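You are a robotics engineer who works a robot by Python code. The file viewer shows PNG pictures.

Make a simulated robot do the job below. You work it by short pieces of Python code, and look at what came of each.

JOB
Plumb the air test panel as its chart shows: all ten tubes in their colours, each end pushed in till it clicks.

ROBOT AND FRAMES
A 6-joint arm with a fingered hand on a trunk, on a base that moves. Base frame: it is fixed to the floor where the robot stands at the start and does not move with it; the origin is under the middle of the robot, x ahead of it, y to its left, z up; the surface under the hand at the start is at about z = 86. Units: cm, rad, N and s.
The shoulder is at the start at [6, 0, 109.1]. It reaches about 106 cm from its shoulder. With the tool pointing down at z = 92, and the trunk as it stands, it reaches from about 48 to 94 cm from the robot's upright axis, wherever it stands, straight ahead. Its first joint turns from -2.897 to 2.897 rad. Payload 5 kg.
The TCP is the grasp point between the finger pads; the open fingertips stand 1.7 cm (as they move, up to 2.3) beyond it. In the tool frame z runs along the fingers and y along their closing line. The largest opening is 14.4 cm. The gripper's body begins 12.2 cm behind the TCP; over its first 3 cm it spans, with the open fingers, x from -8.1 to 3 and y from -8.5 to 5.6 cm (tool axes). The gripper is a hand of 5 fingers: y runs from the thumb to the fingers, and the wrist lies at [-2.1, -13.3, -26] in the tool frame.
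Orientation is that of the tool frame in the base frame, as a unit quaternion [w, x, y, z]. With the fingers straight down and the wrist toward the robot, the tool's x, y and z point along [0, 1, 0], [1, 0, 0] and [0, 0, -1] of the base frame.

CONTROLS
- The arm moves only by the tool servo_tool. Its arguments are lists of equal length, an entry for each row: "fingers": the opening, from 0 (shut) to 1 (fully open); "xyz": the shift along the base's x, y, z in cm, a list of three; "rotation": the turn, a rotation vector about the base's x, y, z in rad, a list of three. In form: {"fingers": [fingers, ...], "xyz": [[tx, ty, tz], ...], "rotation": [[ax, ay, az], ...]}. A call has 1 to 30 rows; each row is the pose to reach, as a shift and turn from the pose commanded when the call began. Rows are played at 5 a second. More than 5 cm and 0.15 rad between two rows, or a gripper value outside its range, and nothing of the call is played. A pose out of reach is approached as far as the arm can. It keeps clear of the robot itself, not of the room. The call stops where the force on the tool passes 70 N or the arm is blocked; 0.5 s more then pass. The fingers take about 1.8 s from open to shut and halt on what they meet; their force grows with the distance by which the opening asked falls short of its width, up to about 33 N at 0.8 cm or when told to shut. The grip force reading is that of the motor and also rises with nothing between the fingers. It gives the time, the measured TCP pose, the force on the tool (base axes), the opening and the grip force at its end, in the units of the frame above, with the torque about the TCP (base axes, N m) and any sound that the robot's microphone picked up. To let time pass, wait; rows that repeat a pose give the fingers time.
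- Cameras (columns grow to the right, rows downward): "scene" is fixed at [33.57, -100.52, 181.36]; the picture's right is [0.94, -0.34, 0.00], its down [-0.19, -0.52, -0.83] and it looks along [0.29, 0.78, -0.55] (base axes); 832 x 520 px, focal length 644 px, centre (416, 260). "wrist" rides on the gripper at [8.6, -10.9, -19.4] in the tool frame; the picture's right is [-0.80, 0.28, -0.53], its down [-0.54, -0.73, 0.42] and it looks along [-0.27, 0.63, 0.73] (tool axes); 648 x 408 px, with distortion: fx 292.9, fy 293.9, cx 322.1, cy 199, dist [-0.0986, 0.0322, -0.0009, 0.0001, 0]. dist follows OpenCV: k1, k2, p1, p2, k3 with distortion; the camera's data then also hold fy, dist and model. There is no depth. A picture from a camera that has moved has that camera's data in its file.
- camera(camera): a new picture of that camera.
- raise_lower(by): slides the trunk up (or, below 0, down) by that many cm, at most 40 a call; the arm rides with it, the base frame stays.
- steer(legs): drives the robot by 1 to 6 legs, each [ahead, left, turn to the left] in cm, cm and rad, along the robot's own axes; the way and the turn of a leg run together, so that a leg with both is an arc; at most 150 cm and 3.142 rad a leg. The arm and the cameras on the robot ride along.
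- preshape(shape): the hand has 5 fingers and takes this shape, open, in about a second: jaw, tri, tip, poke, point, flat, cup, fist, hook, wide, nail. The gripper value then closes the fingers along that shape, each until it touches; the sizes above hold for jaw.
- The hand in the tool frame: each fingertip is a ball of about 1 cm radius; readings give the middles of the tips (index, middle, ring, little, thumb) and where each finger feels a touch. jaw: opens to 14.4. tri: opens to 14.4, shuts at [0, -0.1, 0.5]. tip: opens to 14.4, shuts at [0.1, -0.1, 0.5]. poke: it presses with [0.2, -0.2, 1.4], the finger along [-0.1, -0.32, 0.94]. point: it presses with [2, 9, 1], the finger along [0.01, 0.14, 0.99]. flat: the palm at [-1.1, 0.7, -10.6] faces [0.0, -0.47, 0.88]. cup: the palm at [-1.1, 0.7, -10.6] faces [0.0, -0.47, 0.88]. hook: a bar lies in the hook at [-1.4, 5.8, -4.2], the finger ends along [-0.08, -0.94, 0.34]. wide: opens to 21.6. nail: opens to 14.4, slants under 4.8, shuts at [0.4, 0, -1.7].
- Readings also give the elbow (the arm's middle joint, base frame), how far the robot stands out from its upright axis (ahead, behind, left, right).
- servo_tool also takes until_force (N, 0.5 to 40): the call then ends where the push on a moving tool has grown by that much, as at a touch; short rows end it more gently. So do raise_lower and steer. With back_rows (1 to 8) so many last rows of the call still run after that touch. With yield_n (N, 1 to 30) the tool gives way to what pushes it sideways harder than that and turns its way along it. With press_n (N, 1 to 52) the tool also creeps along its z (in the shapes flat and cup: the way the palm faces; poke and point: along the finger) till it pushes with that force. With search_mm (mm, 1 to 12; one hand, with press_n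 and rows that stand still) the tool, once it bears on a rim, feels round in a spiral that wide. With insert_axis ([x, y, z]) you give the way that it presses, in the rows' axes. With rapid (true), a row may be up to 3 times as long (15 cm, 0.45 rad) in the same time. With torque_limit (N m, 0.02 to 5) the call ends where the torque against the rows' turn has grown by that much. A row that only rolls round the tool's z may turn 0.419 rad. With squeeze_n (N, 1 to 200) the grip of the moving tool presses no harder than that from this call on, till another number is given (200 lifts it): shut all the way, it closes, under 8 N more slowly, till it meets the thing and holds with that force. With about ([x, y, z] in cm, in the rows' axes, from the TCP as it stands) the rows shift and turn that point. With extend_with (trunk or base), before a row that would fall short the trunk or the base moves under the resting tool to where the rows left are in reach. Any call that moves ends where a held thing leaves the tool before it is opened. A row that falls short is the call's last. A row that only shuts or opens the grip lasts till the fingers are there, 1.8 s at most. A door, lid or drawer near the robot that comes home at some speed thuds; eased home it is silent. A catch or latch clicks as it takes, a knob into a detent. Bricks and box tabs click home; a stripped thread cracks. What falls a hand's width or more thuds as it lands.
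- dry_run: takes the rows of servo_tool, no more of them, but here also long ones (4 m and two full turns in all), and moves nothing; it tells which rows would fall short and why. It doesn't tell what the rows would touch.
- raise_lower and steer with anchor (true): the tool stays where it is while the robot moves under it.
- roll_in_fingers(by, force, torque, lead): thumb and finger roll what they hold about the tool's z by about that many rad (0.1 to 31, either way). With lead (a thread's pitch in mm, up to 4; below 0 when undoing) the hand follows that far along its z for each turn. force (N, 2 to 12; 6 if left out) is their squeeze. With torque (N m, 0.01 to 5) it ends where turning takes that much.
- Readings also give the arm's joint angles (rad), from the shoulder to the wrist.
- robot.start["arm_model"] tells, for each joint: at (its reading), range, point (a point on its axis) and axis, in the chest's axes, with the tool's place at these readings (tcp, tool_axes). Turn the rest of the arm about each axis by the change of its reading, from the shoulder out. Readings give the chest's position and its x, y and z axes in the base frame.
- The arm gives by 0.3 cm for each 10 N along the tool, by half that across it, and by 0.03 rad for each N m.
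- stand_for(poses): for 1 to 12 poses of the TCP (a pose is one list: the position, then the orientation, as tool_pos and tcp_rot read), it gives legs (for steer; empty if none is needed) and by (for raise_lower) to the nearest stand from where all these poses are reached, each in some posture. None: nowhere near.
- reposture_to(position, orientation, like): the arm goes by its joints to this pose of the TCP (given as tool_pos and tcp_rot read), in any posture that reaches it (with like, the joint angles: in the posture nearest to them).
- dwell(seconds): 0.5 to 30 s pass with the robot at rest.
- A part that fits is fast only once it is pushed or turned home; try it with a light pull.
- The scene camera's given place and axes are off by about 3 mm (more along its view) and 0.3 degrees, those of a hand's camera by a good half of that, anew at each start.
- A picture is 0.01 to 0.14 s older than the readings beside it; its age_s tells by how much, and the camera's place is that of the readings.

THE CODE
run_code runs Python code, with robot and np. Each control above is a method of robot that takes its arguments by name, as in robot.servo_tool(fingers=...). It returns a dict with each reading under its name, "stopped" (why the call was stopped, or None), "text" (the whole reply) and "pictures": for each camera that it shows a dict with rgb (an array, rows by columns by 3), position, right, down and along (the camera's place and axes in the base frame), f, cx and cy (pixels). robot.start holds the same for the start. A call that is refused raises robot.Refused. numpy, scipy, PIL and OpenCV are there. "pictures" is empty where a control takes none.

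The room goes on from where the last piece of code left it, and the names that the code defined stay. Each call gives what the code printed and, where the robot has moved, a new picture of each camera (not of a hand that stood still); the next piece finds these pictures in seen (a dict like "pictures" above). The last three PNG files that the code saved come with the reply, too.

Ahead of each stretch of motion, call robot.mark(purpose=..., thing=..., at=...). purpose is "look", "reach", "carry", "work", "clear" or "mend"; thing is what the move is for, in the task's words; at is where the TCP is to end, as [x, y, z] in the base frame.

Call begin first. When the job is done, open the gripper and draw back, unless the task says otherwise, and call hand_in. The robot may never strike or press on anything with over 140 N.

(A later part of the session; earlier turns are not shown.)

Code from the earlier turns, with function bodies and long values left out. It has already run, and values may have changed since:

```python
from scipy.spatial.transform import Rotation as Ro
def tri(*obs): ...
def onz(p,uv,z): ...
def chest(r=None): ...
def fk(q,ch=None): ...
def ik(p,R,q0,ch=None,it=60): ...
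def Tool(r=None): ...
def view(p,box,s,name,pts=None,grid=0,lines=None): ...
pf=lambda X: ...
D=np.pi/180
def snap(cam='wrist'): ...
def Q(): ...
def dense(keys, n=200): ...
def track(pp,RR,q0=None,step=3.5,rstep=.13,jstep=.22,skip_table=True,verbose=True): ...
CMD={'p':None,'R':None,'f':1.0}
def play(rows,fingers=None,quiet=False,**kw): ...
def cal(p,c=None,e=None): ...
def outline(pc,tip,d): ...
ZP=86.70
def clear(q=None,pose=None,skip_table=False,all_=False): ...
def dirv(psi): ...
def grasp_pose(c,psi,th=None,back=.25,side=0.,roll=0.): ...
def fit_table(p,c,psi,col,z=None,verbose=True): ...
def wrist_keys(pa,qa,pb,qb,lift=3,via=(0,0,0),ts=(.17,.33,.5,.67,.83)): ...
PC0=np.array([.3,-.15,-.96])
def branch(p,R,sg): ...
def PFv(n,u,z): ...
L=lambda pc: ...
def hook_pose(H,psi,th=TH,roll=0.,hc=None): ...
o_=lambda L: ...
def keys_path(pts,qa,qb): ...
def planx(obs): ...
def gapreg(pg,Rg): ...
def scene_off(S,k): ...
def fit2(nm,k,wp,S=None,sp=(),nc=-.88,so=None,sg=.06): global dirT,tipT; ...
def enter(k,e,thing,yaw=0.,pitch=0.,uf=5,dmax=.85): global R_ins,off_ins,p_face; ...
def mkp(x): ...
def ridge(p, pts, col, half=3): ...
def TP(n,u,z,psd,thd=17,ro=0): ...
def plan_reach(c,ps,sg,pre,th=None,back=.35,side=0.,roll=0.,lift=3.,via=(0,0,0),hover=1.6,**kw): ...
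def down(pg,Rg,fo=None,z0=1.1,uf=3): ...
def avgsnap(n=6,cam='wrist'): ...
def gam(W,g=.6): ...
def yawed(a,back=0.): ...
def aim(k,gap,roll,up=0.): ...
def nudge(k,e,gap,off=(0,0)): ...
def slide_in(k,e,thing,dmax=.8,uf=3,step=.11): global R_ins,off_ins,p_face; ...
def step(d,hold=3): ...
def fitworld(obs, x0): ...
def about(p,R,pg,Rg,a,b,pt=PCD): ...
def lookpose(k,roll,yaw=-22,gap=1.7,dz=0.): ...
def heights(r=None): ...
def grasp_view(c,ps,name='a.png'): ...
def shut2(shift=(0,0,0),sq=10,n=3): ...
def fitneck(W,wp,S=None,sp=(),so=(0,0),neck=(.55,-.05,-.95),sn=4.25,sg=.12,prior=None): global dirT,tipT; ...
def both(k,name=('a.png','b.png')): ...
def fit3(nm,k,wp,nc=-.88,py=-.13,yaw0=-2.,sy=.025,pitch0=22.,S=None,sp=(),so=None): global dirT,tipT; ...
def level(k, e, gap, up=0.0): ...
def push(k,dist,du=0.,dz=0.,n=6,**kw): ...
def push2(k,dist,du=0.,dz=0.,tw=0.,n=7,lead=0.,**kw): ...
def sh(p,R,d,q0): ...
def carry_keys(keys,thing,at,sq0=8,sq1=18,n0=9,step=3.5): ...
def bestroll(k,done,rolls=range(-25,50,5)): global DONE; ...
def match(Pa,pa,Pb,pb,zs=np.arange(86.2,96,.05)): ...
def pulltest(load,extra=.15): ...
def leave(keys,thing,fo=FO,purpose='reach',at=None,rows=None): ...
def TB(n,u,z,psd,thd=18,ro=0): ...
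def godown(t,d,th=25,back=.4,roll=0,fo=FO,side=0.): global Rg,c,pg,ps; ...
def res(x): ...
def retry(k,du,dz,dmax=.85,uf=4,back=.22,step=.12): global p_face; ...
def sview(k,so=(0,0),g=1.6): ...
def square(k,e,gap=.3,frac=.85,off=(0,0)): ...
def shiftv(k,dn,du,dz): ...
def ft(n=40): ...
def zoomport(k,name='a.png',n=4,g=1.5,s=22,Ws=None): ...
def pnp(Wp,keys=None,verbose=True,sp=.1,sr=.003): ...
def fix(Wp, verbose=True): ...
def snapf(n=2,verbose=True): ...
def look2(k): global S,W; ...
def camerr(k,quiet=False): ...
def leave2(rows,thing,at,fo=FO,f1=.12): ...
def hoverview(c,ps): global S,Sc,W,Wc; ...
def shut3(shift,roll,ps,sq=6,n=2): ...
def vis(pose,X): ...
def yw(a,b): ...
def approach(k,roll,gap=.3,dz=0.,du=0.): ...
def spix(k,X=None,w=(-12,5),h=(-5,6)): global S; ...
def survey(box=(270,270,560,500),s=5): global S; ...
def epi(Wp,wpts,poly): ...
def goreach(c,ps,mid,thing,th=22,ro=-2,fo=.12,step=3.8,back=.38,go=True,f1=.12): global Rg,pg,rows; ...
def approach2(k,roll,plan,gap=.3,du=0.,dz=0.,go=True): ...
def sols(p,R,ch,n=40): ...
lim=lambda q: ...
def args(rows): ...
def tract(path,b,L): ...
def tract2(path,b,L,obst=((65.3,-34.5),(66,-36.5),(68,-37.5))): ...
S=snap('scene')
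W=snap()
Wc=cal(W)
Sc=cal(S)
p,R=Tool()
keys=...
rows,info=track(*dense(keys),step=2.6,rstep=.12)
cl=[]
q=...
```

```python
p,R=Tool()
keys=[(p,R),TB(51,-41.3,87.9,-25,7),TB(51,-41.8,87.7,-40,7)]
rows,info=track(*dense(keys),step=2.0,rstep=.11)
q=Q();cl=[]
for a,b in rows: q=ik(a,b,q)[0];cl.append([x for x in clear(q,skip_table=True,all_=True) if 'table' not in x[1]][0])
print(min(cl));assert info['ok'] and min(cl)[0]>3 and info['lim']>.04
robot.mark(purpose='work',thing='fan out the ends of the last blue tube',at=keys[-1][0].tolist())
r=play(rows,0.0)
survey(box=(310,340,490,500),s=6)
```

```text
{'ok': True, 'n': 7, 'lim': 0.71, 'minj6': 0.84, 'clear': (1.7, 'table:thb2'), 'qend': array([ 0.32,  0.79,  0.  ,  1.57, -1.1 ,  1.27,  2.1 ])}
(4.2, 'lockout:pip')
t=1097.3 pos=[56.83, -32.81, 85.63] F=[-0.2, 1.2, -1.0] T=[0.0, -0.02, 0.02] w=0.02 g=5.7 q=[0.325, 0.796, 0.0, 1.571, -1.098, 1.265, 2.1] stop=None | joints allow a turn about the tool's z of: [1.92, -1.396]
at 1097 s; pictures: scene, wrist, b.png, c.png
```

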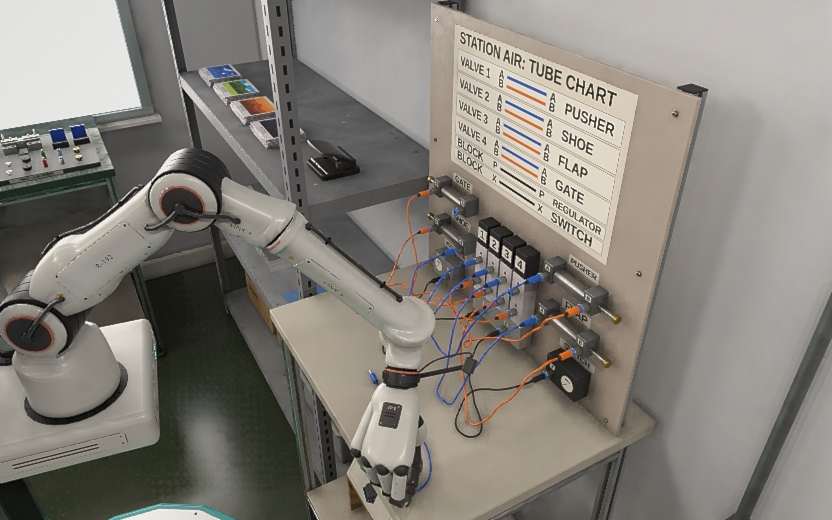

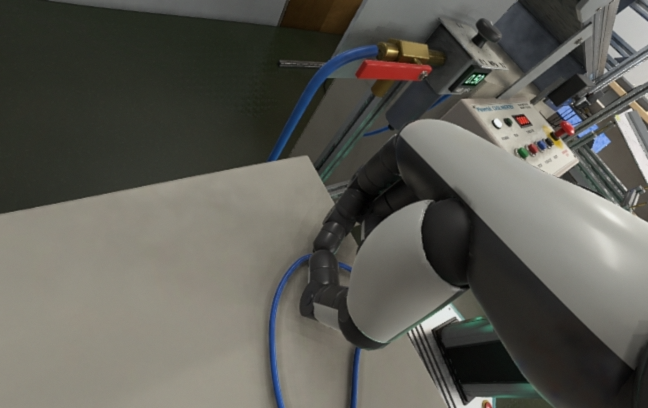

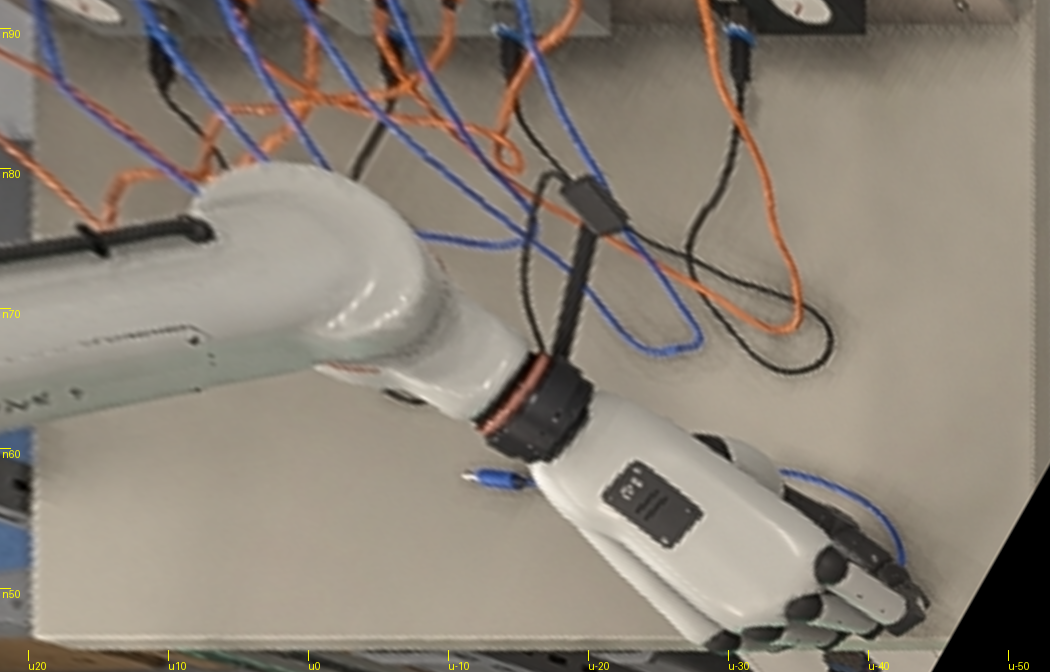

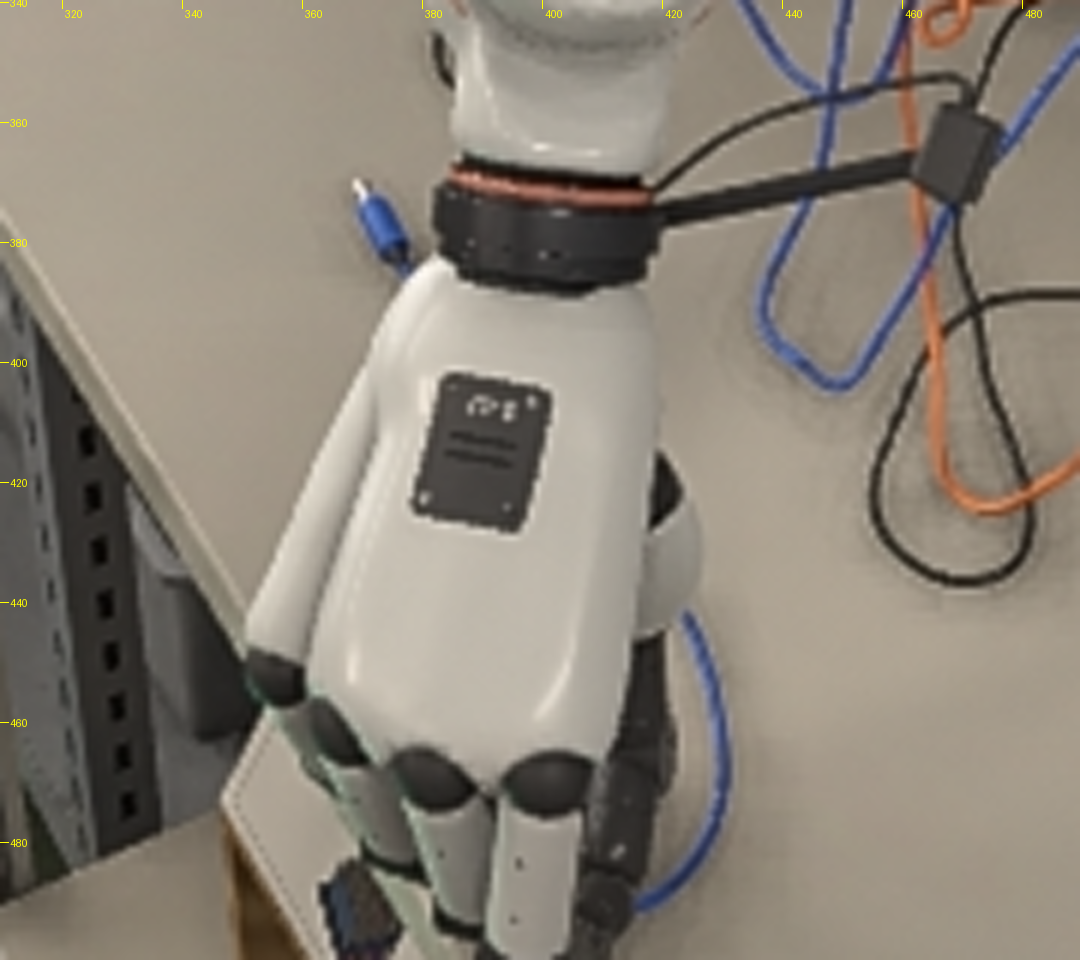

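```python
def cross_rows(pa,qa,pb,qb,lift=2.,via=(0,0,0)):
    best=None
    for n in range(6,30):
        for sh in (0,.25,-.25,.45,-.45):
            ts=[(i+sh*np.sin(np.pi*i/n))/n for i in range(1,n)]
            mk=wrist_keys(pa,qa,pb,qb,lift=lift,via=np.array(via,float),ts=ts)
            seq=[(pa,fk(qa)[1])]+[(a,b) for a,b,c_ in mk]+[(pb,fk(qb)[1])]
            rs=max(Ro.from_matrix(b[1]@a[1].T).magnitude() for a,b in zip(seq,seq[1:]));ds=max(np.linalg.norm(b[0]-a[0]) for a,b in zip(seq,seq[1:]))
            if rs>.142 or ds>4: break
            m=min(abs(c_[5]) for a,b,c_ in mk)
            if best is None or m>best[0]: best=(m,seq[1:],[c_ for a,b,c_ in mk]+[qb])
        if best is not None and best[0]>.04: break
    m,rows,qs=best
    print('n',len(rows),'min|j6| %.3f'%m,'lim %.2f'%min(lim(q) for q in qs),'clear',min(clear(q,skip_table=True) for q in qs),'path',[pf(a+b@PC0).round(0).tolist() for a,b in rows[::3]])
    return rows
p,R=Tool();c=PFv(58.5,-23.5,ZP);ps=97*D
pg,Rg=grasp_pose(c,ps,22*D,back=.38,roll=-2*D)
pre=[(p+[0,0,.8],R),(p+[0,0,2.4],R),(p+[0,0,4.5],R)]
qa=ik(*pre[-1],Q())[0];qb=branch(pg+[0,0,6.5],Rg,-1);print(qa.round(2),qb.round(2))
rows=pre+cross_rows(pre[-1][0],qa,pg+[0,0,6.5],qb,lift=3,via=(0,0,0))
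print(robot.dry_run(**args(rows))['text'])
```

```text
[ 0.32  0.72  0.    1.58 -1.1   1.33  2.03] [ 0.55  0.56  0.    1.88 -1.7  -0.85  1.85]
n 21 min|j6| 0.040 lim 0.41 clear (5.1, 'lockout:pip') path [[51.0, -41.0, 92.0], [52.0, -38.0, 93.0], [53.0, -35.0, 95.0], [54.0, -33.0, 95.0], [56.0, -30.0, 95.0], [57.0, -28.0, 95.0], [58.0, -26.0, 94.0]]
every row is in reach
fingertips at the last pose, as now bent (base frame): [[62.3, -13.9, 93.6], [61.5, -18.1, 99.2], [61.5, -20.7, 99.2], [61.6, -22.5, 99.3], [60.6, -14.3, 93.6]]
at 1097 s; pictures: scene, wrist
```

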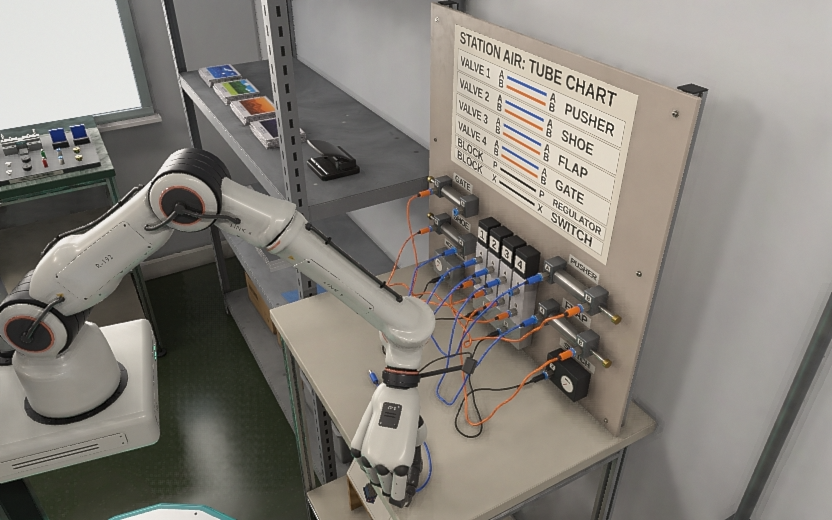

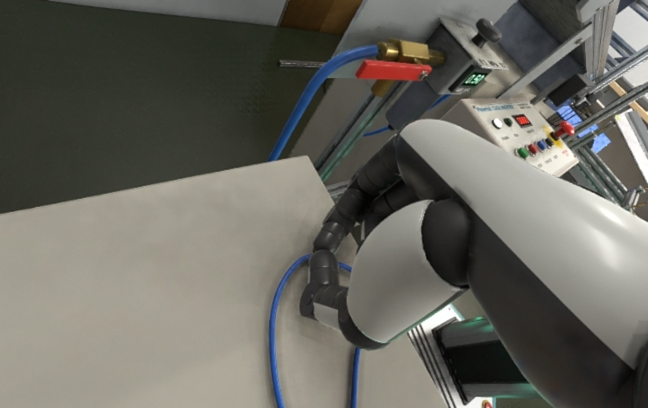

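```python
robot.mark(purpose='clear',thing='bend of the blue tube',at=pre[-1][0].tolist());CMD['p']=None
r=play([(p,R)]*3+rows[:3],[.03,.07,.10,.11,.12,.12],quiet=True)
robot.mark(purpose='reach',thing='blue tube end for valve 4 A',at=pg.tolist())
r=play(rows[3:],.12)
survey(box=(310,340,490,500),s=6);W=snap();Wc=cal(W);view(W,(160,200,400,380),5,'a.png',None,20,outline(Wc,c+2.45*dirv(ps),dirv(ps)))
```

```text
t=1102.9 pos=[59.83, -21.3, 94.18] F=[0.0, -0.6, 1.5] T=[0.02, 0.01, 0.03] w=1.7 g=0.0 q=[0.429, 0.309, 0.0, 2.15, -1.22, 0.017, 1.672] stop=None | out of reach, approached as far as the arm can: row 13 (row 13: the arm can't take that pose from this posture; short by 0.4 cm and 0.052 rad) | joints allow a turn about the tool's z of: [0.0, 0.0]
at 1103 s; pictures: scene, wrist, b.png, c.png, a.png
```

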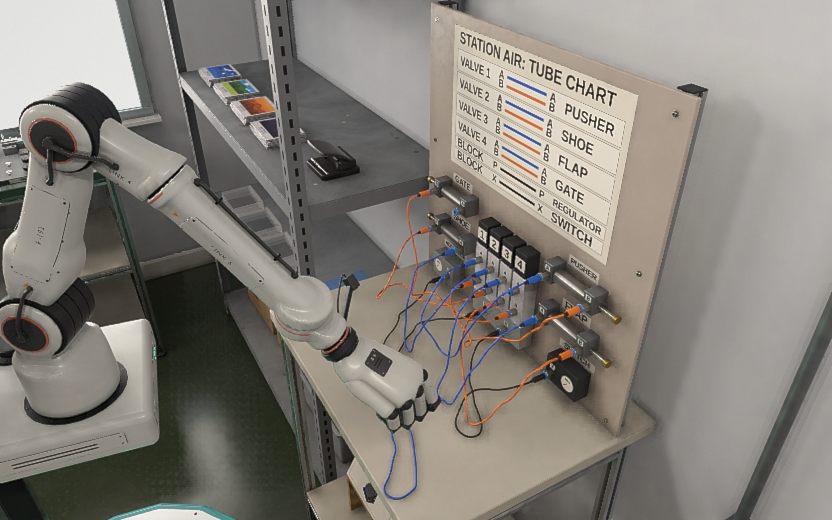

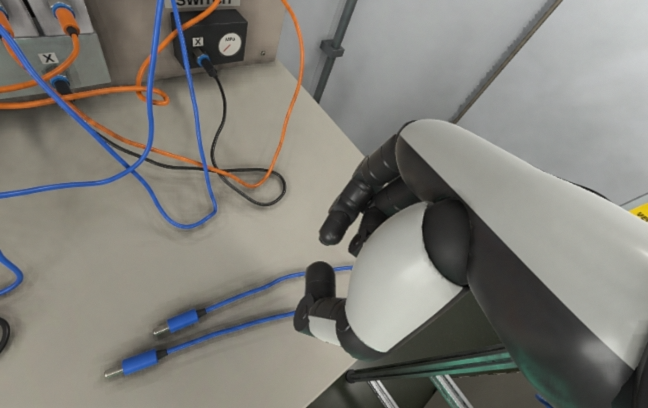

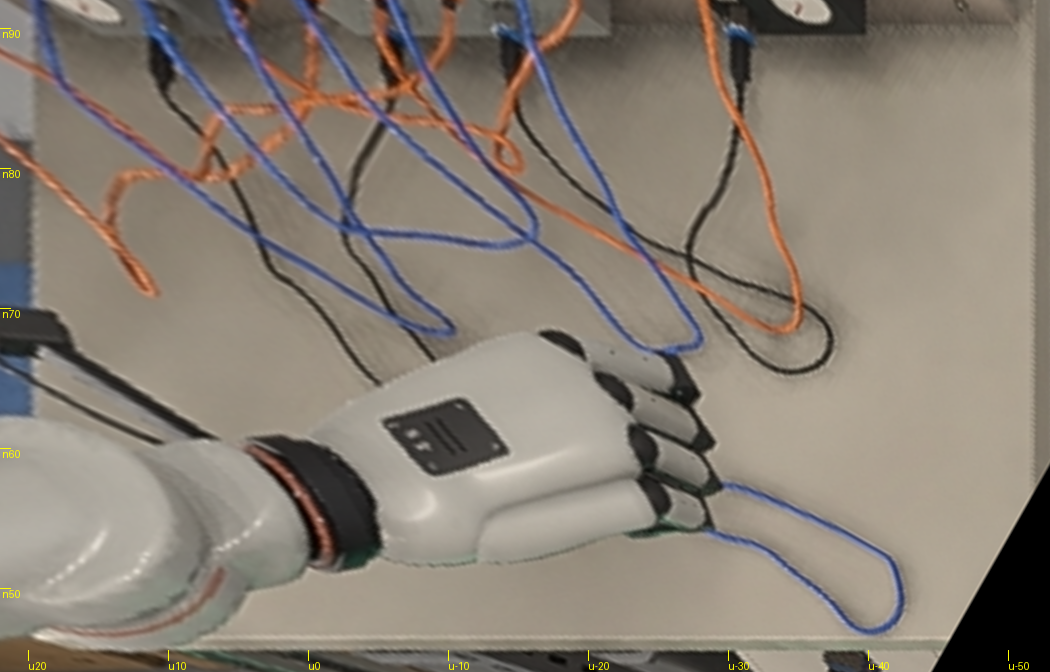

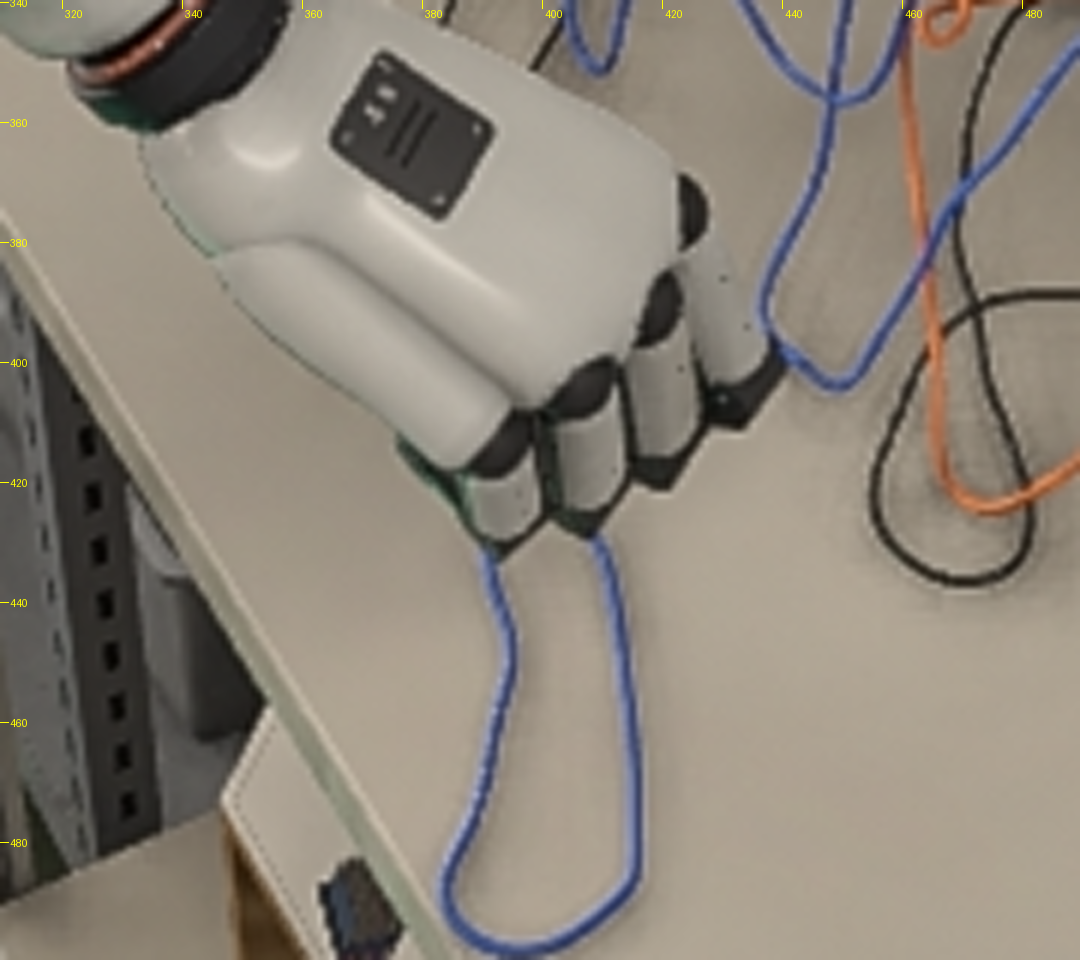

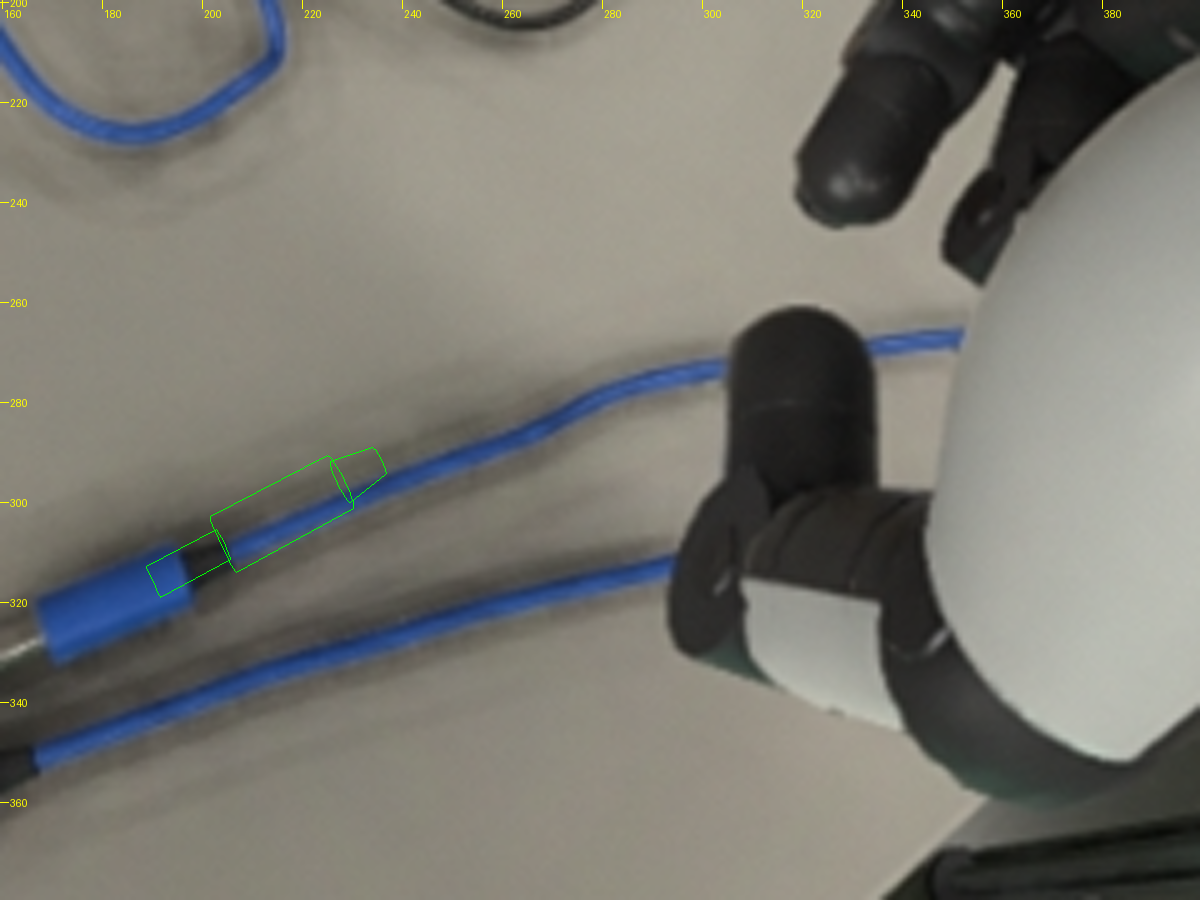

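```python
CMD['p']=None;CMD['R']=None
cB,psB=fit_table(W,onz(Wc,(182.5,320),ZP),92*D,'blue');cA,psA=fit_table(W,onz(Wc,(140,362),ZP),92*D,'blue')
view(W,(90,270,260,400),7,'a.png',None,10,outline(Wc,cB+2.45*dirv(psB),dirv(psB))+outline(Wc,cA+2.45*dirv(psA),dirv(psA)))
for uv in [(167,351),(190,341.5),(215,333),(250,323),(290,313.5)]:
    for z in (86.4,86.7): x=onz(Wc,uv,z);print(uv,z,pf(x).round(1),'along,left of B',round((x-cB)@dirv(psB),1),round((x-cB)@dirv(psB+np.pi/2),1))
print('B rel A',(cB-cA)@dirv(psA),(cB-cA)@dirv(psA+np.pi/2))
```

```text
plug [ 61.16 -10.44  86.7 ] nuz [ 58.61 -20.37  86.7 ] psi 91.7 corr 0.949
plug [59.34 -6.56 86.7 ] nuz [ 57.45 -16.25  86.7 ] psi 86.5 corr 0.955
(167, 351) 86.4 [ 57.1 -18.2  86.4] along,left of B 1.9 1.8
(167, 351) 86.7 [ 57.  -18.3  86.7] along,left of B 1.9 1.8
(190, 341.5) 86.4 [ 56.7 -20.1  86.4] along,left of B 0.0 1.9
(190, 341.5) 86.7 [ 56.7 -20.1  86.7] along,left of B 0.0 1.9
(215, 333) 86.4 [ 56.2 -22.2  86.4] along,left of B -2.1 2.1
(215, 333) 86.7 [ 56.2 -22.1  86.7] along,left of B -2.1 2.2
(250, 323) 86.4 [ 55.3 -25.2  86.4] along,left of B -5.2 2.7
(250, 323) 86.7 [ 55.2 -25.1  86.7] along,left of B -5.2 2.7
(290, 313.5) 86.4 [ 53.9 -28.8  86.4] along,left of B -9.0 3.6
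(290, 313.5) 86.7 [ 53.9 -28.7  86.7] along,left of B -8.9 3.6
B rel A -3.75578569602489 -2.0561504024347683
at 1103 s; pictures: a.png
```

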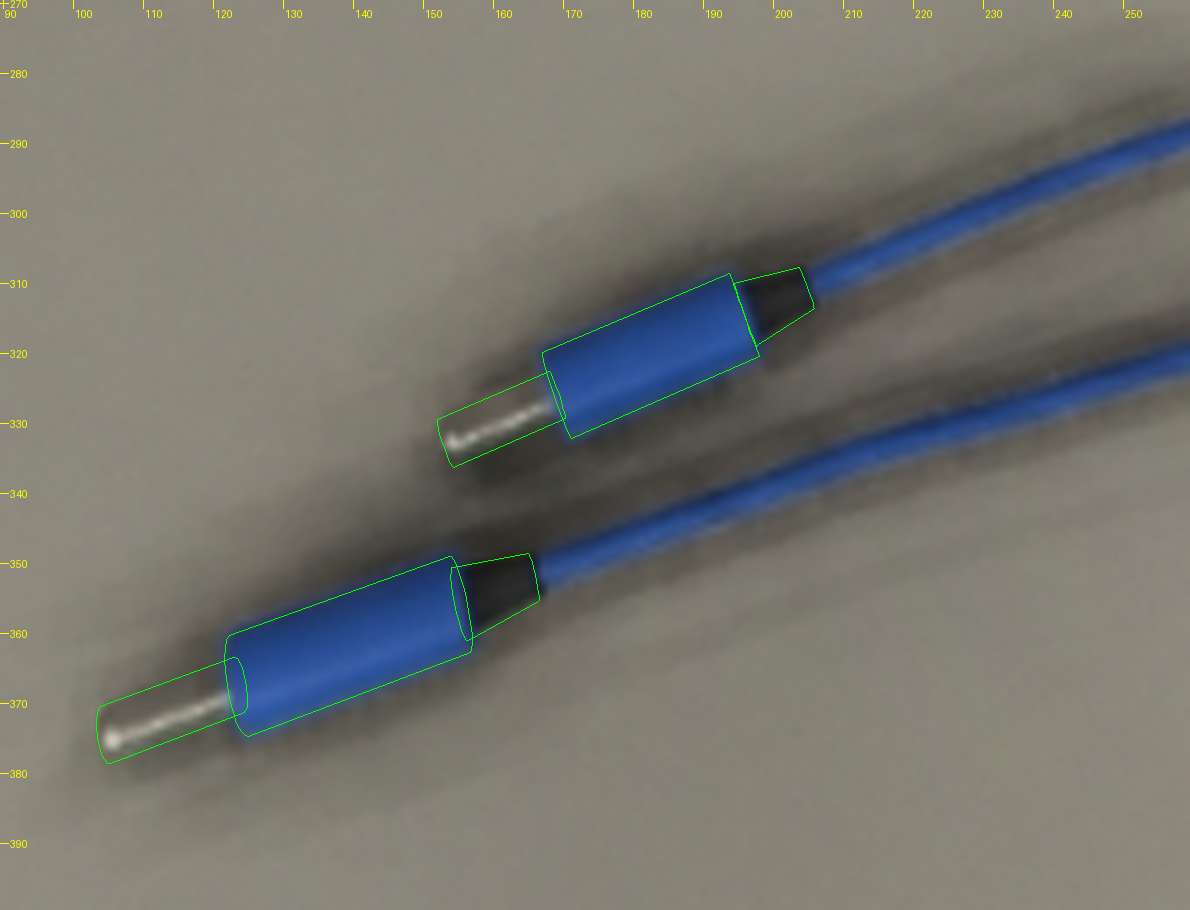

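```python
def cross_rows(pa,qa,pb,qb,lift=2.,via=(0,0,0),rmax=.147):
    best=None;n0=None
    for n in range(3,30):
        for sh in np.linspace(-.6,.6,13):
            ts=[(i+sh*np.sin(np.pi*i/n))/n for i in range(1,n)]
            mk=wrist_keys(pa,qa,pb,qb,lift=lift,via=np.array(via,float),ts=ts)
            seq=[(pa,fk(qa)[1])]+[(a,b) for a,b,c_ in mk]+[(pb,fk(qb)[1])]
            rs=max(Ro.from_matrix(b[1]@a[1].T).magnitude() for a,b in zip(seq,seq[1:]));ds=max(np.linalg.norm(b[0]-a[0]) for a,b in zip(seq,seq[1:]))
            if rs>rmax or ds>4: continue
            m=min(abs(c_[5]) for a,b,c_ in mk)
            if best is None or m>best[0]: best=(m,seq[1:],[c_ for a,b,c_ in mk]+[qb])
        if best is not None:
            n0=n0 or n
            if best[0]>.065 or n>=n0+2: break
    m,rows,qs=best
    print('n',len(rows),'min|j6| %.3f'%m,'lim %.2f'%min(lim(q) for q in qs),'clear',min(clear(q,skip_table=True) for q in qs),'path',[pf(a+b@PC0).round(0).tolist() for a,b in rows[::2]])
    return rows
c,ps=cA,psA;p,R=Tool();qa=Q()
pg,Rg=grasp_pose(c,ps,22*D,back=0.,roll=-2*D)
qb=branch(pg+[0,0,3.6],Rg,-1);print(qb.round(2),ik(pg,Rg,qb)[0].round(2))
rows=cross_rows(p,qa,pg+[0,0,3.6],qb,lift=.8,rmax=.135)+[(pg+[0,0,2.6],Rg),(pg+[0,0,2.2],Rg)]
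tx=robot.dry_run(**args(rows))['text'];print(tx);assert 'every row is in reach' in tx
robot.mark(purpose='reach',thing='blue tube end for valve 4 A',at=pg.tolist())
r=play(rows,.11);hoverview(c,ps)
```

```text
[ 0.4   0.47  0.    2.15 -1.28 -0.6   1.51] [ 0.4   0.56  0.    2.14 -1.15 -0.62  1.37]
n 6 min|j6| 0.091 lim 0.37 clear (4.7, 'table:thb2') path [[56.0, -28.0, 95.0], [56.0, -23.0, 93.0], [57.0, -19.0, 91.0]]
every row is in reach
fingertips at the last pose, as now bent (base frame): [[61.2, -7.0, 89.7], [58.4, -10.2, 93.7], [57.7, -12.9, 93.9], [57.4, -14.6, 94.2], [57.3, -6.9, 89.7]]
t=1104.9 pos=[59.39, -6.53, 87.94] F=[0.1, 0.0, -0.3] T=[-0.01, -0.01, -0.02] w=1.63 g=0.0 q=[0.408, 0.497, 0.0, 2.149, -1.243, -0.607, 1.468] stop=None | joints allow a turn about the tool's z of: [0.524, -4.014]
at 1105 s; pictures: scene, wrist, a.png, b.png
```

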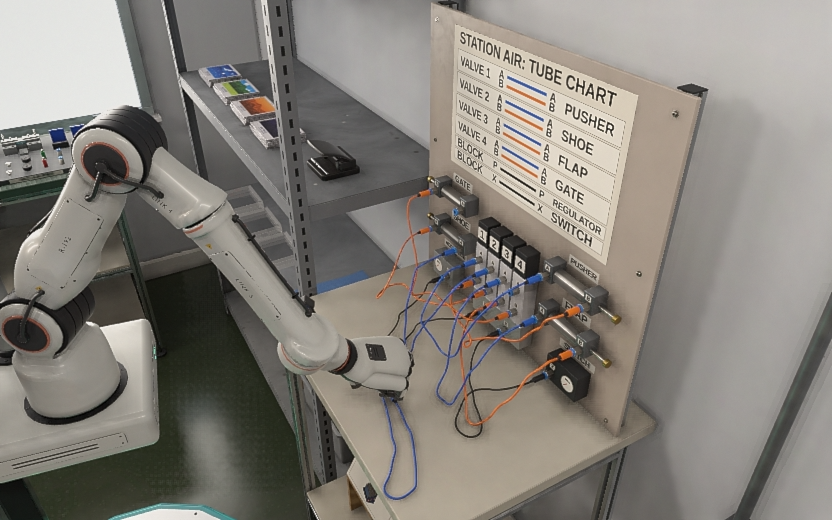

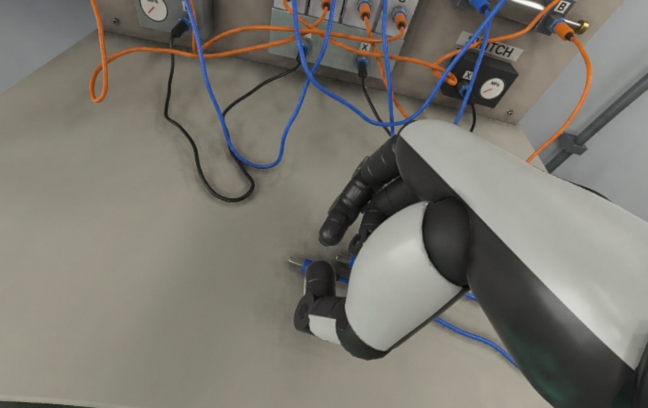

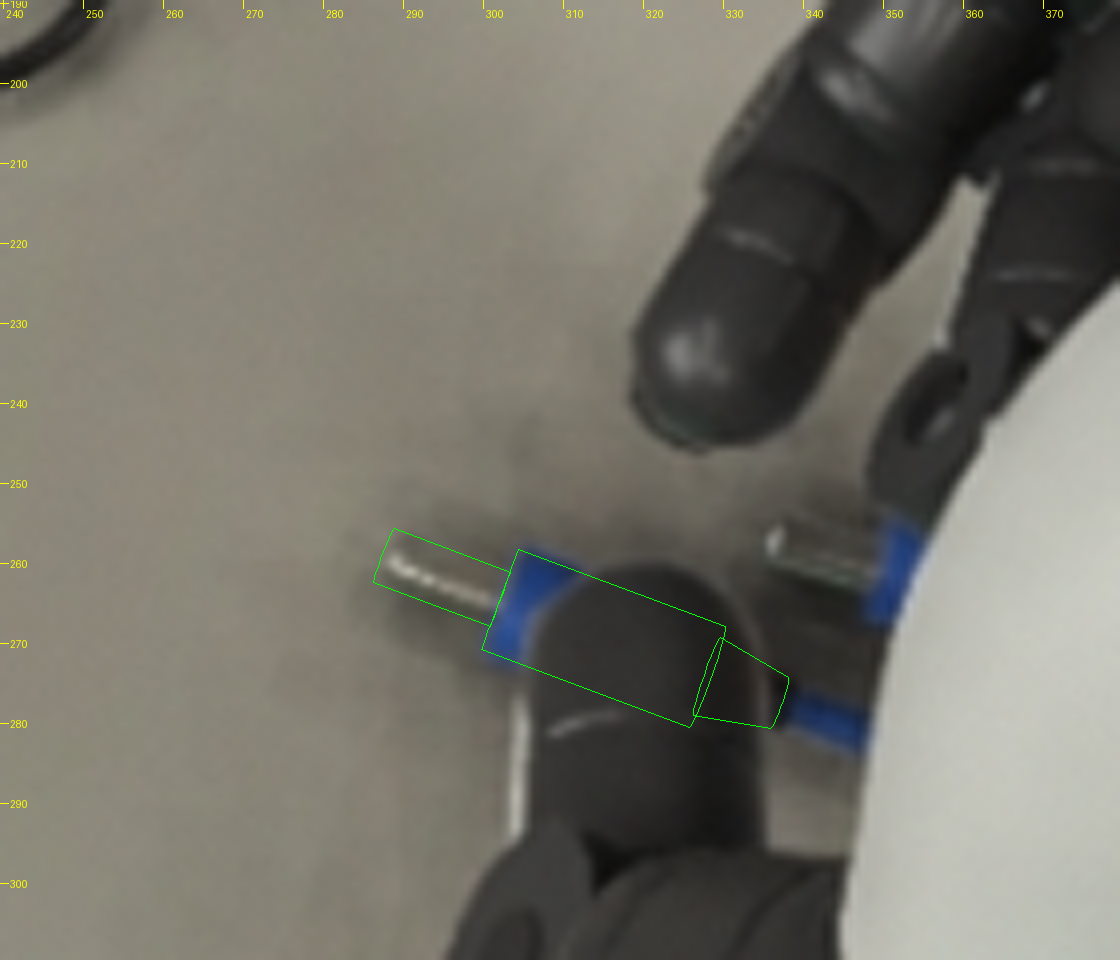

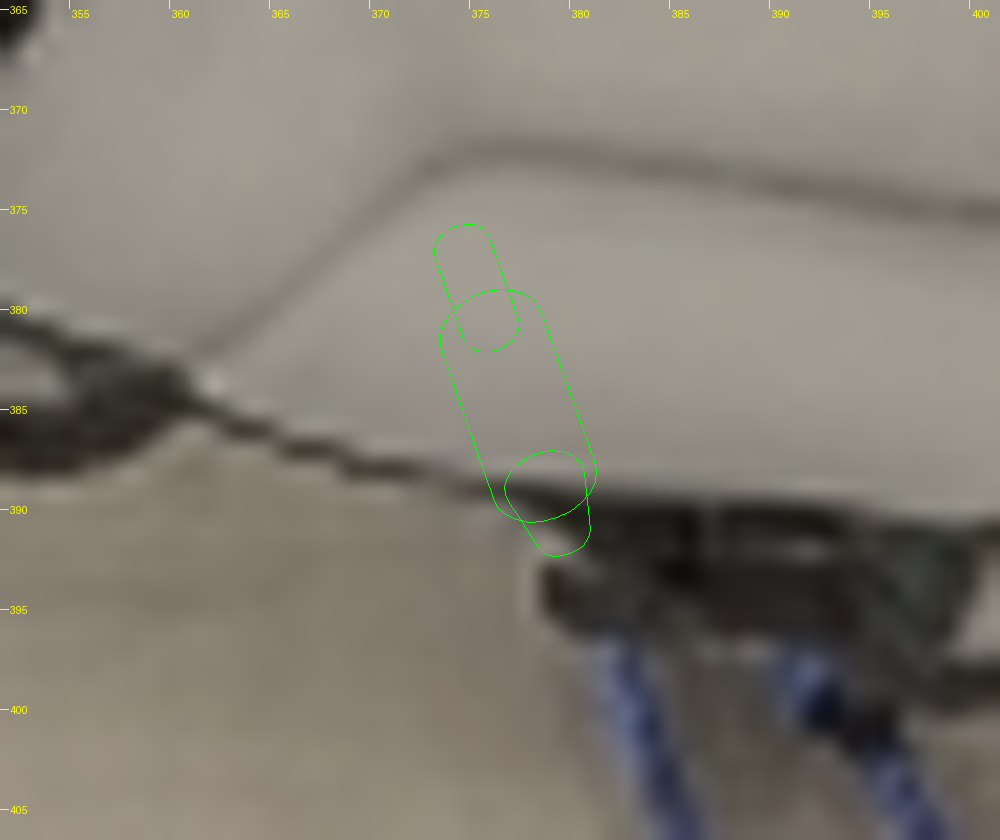

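```python
t=c+2.45*dirv(ps)+.04*dirv(ps+np.pi/2);d=dirv(ps)
robot.mark(purpose='reach',thing='blue tube end for valve 4 A',at=(t-2.45*d).tolist())
W=godown(t,d,th=22,back=.17,fo=.11,roll=-2,side=.08)
```

```text
cmd-cam [ 0.05  0.05 -0.1 ]
t=1107.4 pos=[59.19, -6.77, 85.5] F=[-0.1, -1.0, 1.9] T=[-0.02, 0.03, 0.01] w=1.56 g=0.1 q=[0.412, 0.559, 0.0, 2.14, -1.159, -0.621, 1.374] stop=stopped in row 9: the force on the tool changed by as much as was asked; the commanded pose now lies on the row's line, as far along as the tool got | touch: [-, -, -, -, [-0.39, -2.23, -0.75]] | joints allow a turn about the tool's z of: [4.363, -3.84] | stopped in row 9: the force on the tool changed by as much as was asked; the commanded pose now lies on the row's line, as far along as the tool got
ball heights [1.06, 1.05]
centre in tool [ 0.56 -0.09 -0.99] dir [ 0.93 -0.    0.37] back 0.23 [[0.4, 1.8, -1.57], [-1.16, -0.52, -6.77], [-3.56, -1.02, -7.86], [-5.15, -1.26, -8.89], [0.28, -1.95, -1.72]]
at 1107 s; pictures: scene, wrist, a.png
```

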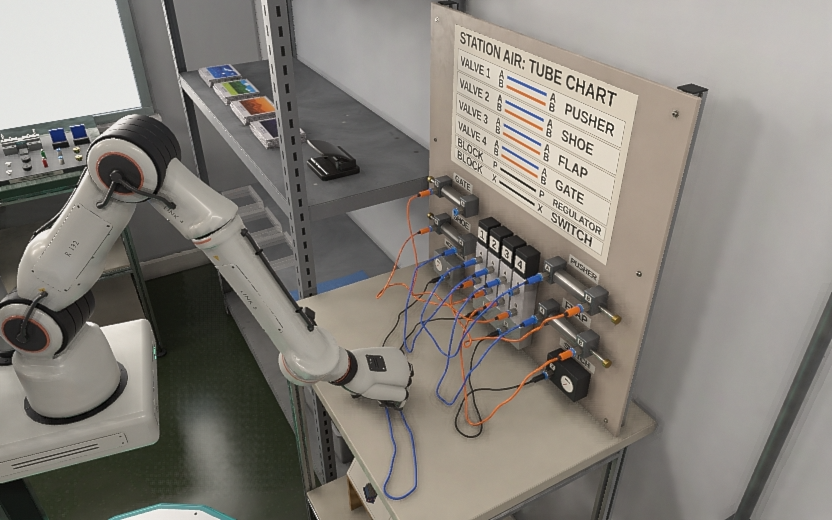

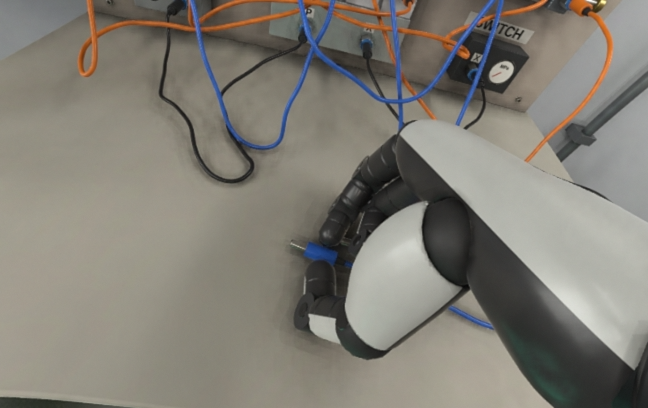

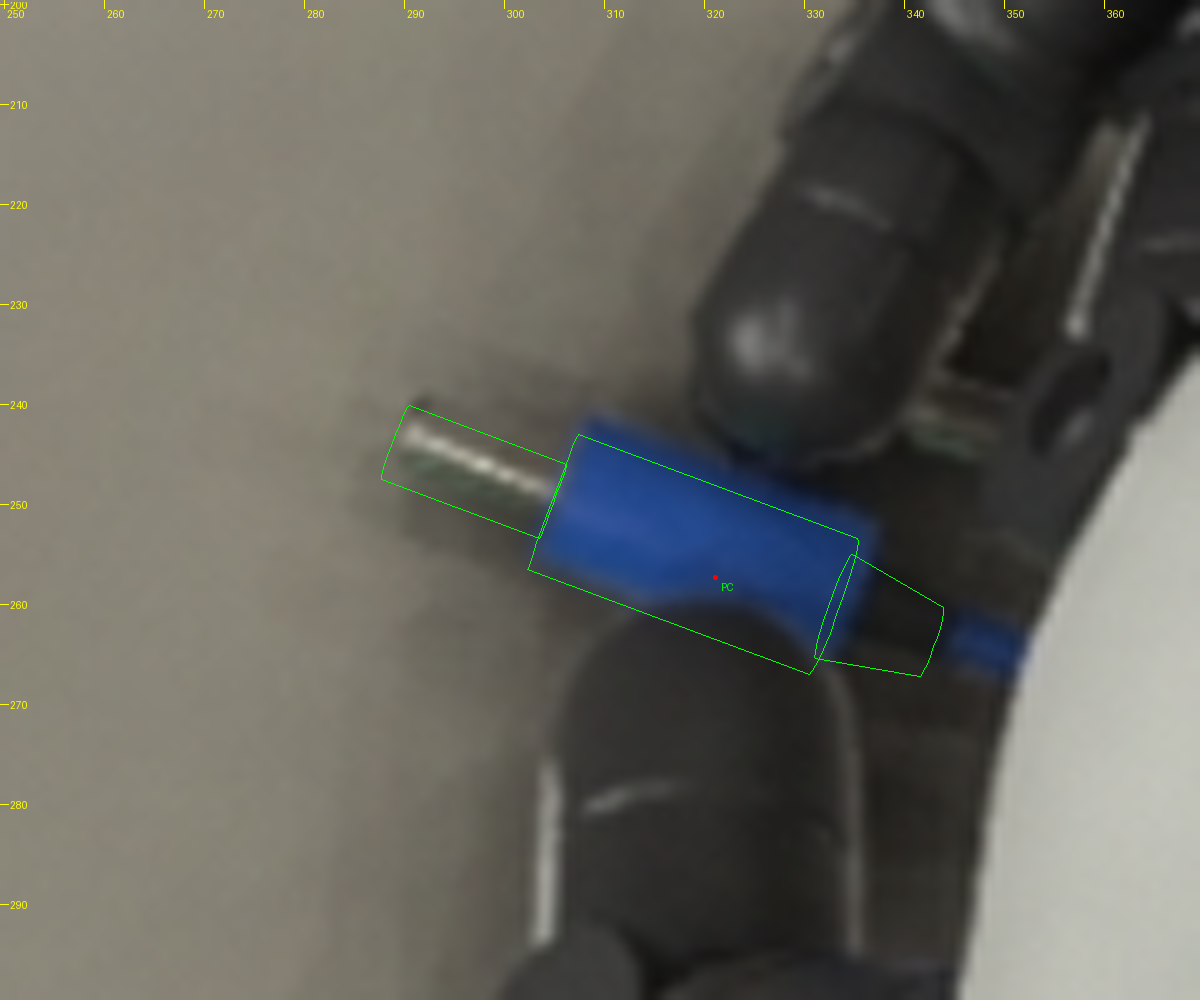

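```python
robot.mark(purpose='work',thing='pinch blue tube end',at=Tool()[0].tolist())
r=shut3(-.02*dirv(ps+np.pi/2)-.3*dirv(ps),0,ps)
W=grasp_view(c,ps)
Wc=cal(W);S=snap('scene');Sc=cal(S)
view(W,(270,0,540,150),4,'c.png',None,10);view(S,(405,250,555,410),6,'b.png',None,10)
```

```text
t=1108.3 pos=[59.21, -7.07, 85.48] F=[-0.2, -0.7, 1.0] T=[0.02, -0.01, -0.01] w=0.63 g=4.5 q=[0.419, 0.559, 0.0, 2.136, -1.168, -0.625, 1.379] stop=None | touch: [[0.26, 0.51, -1.28], -, -, -, [0.21, -0.65, -1.32]] | joints allow a turn about the tool's z of: [4.363, -3.84]
[[0.53, 1.32, -1.64], [-1.19, -0.47, -6.94], [-3.66, -0.98, -8.08], [-5.06, -1.12, -8.98], [0.43, -1.5, -1.78]] [1.14, 1.15]
at 1108 s; pictures: scene, wrist, a.png, c.png, b.png
```

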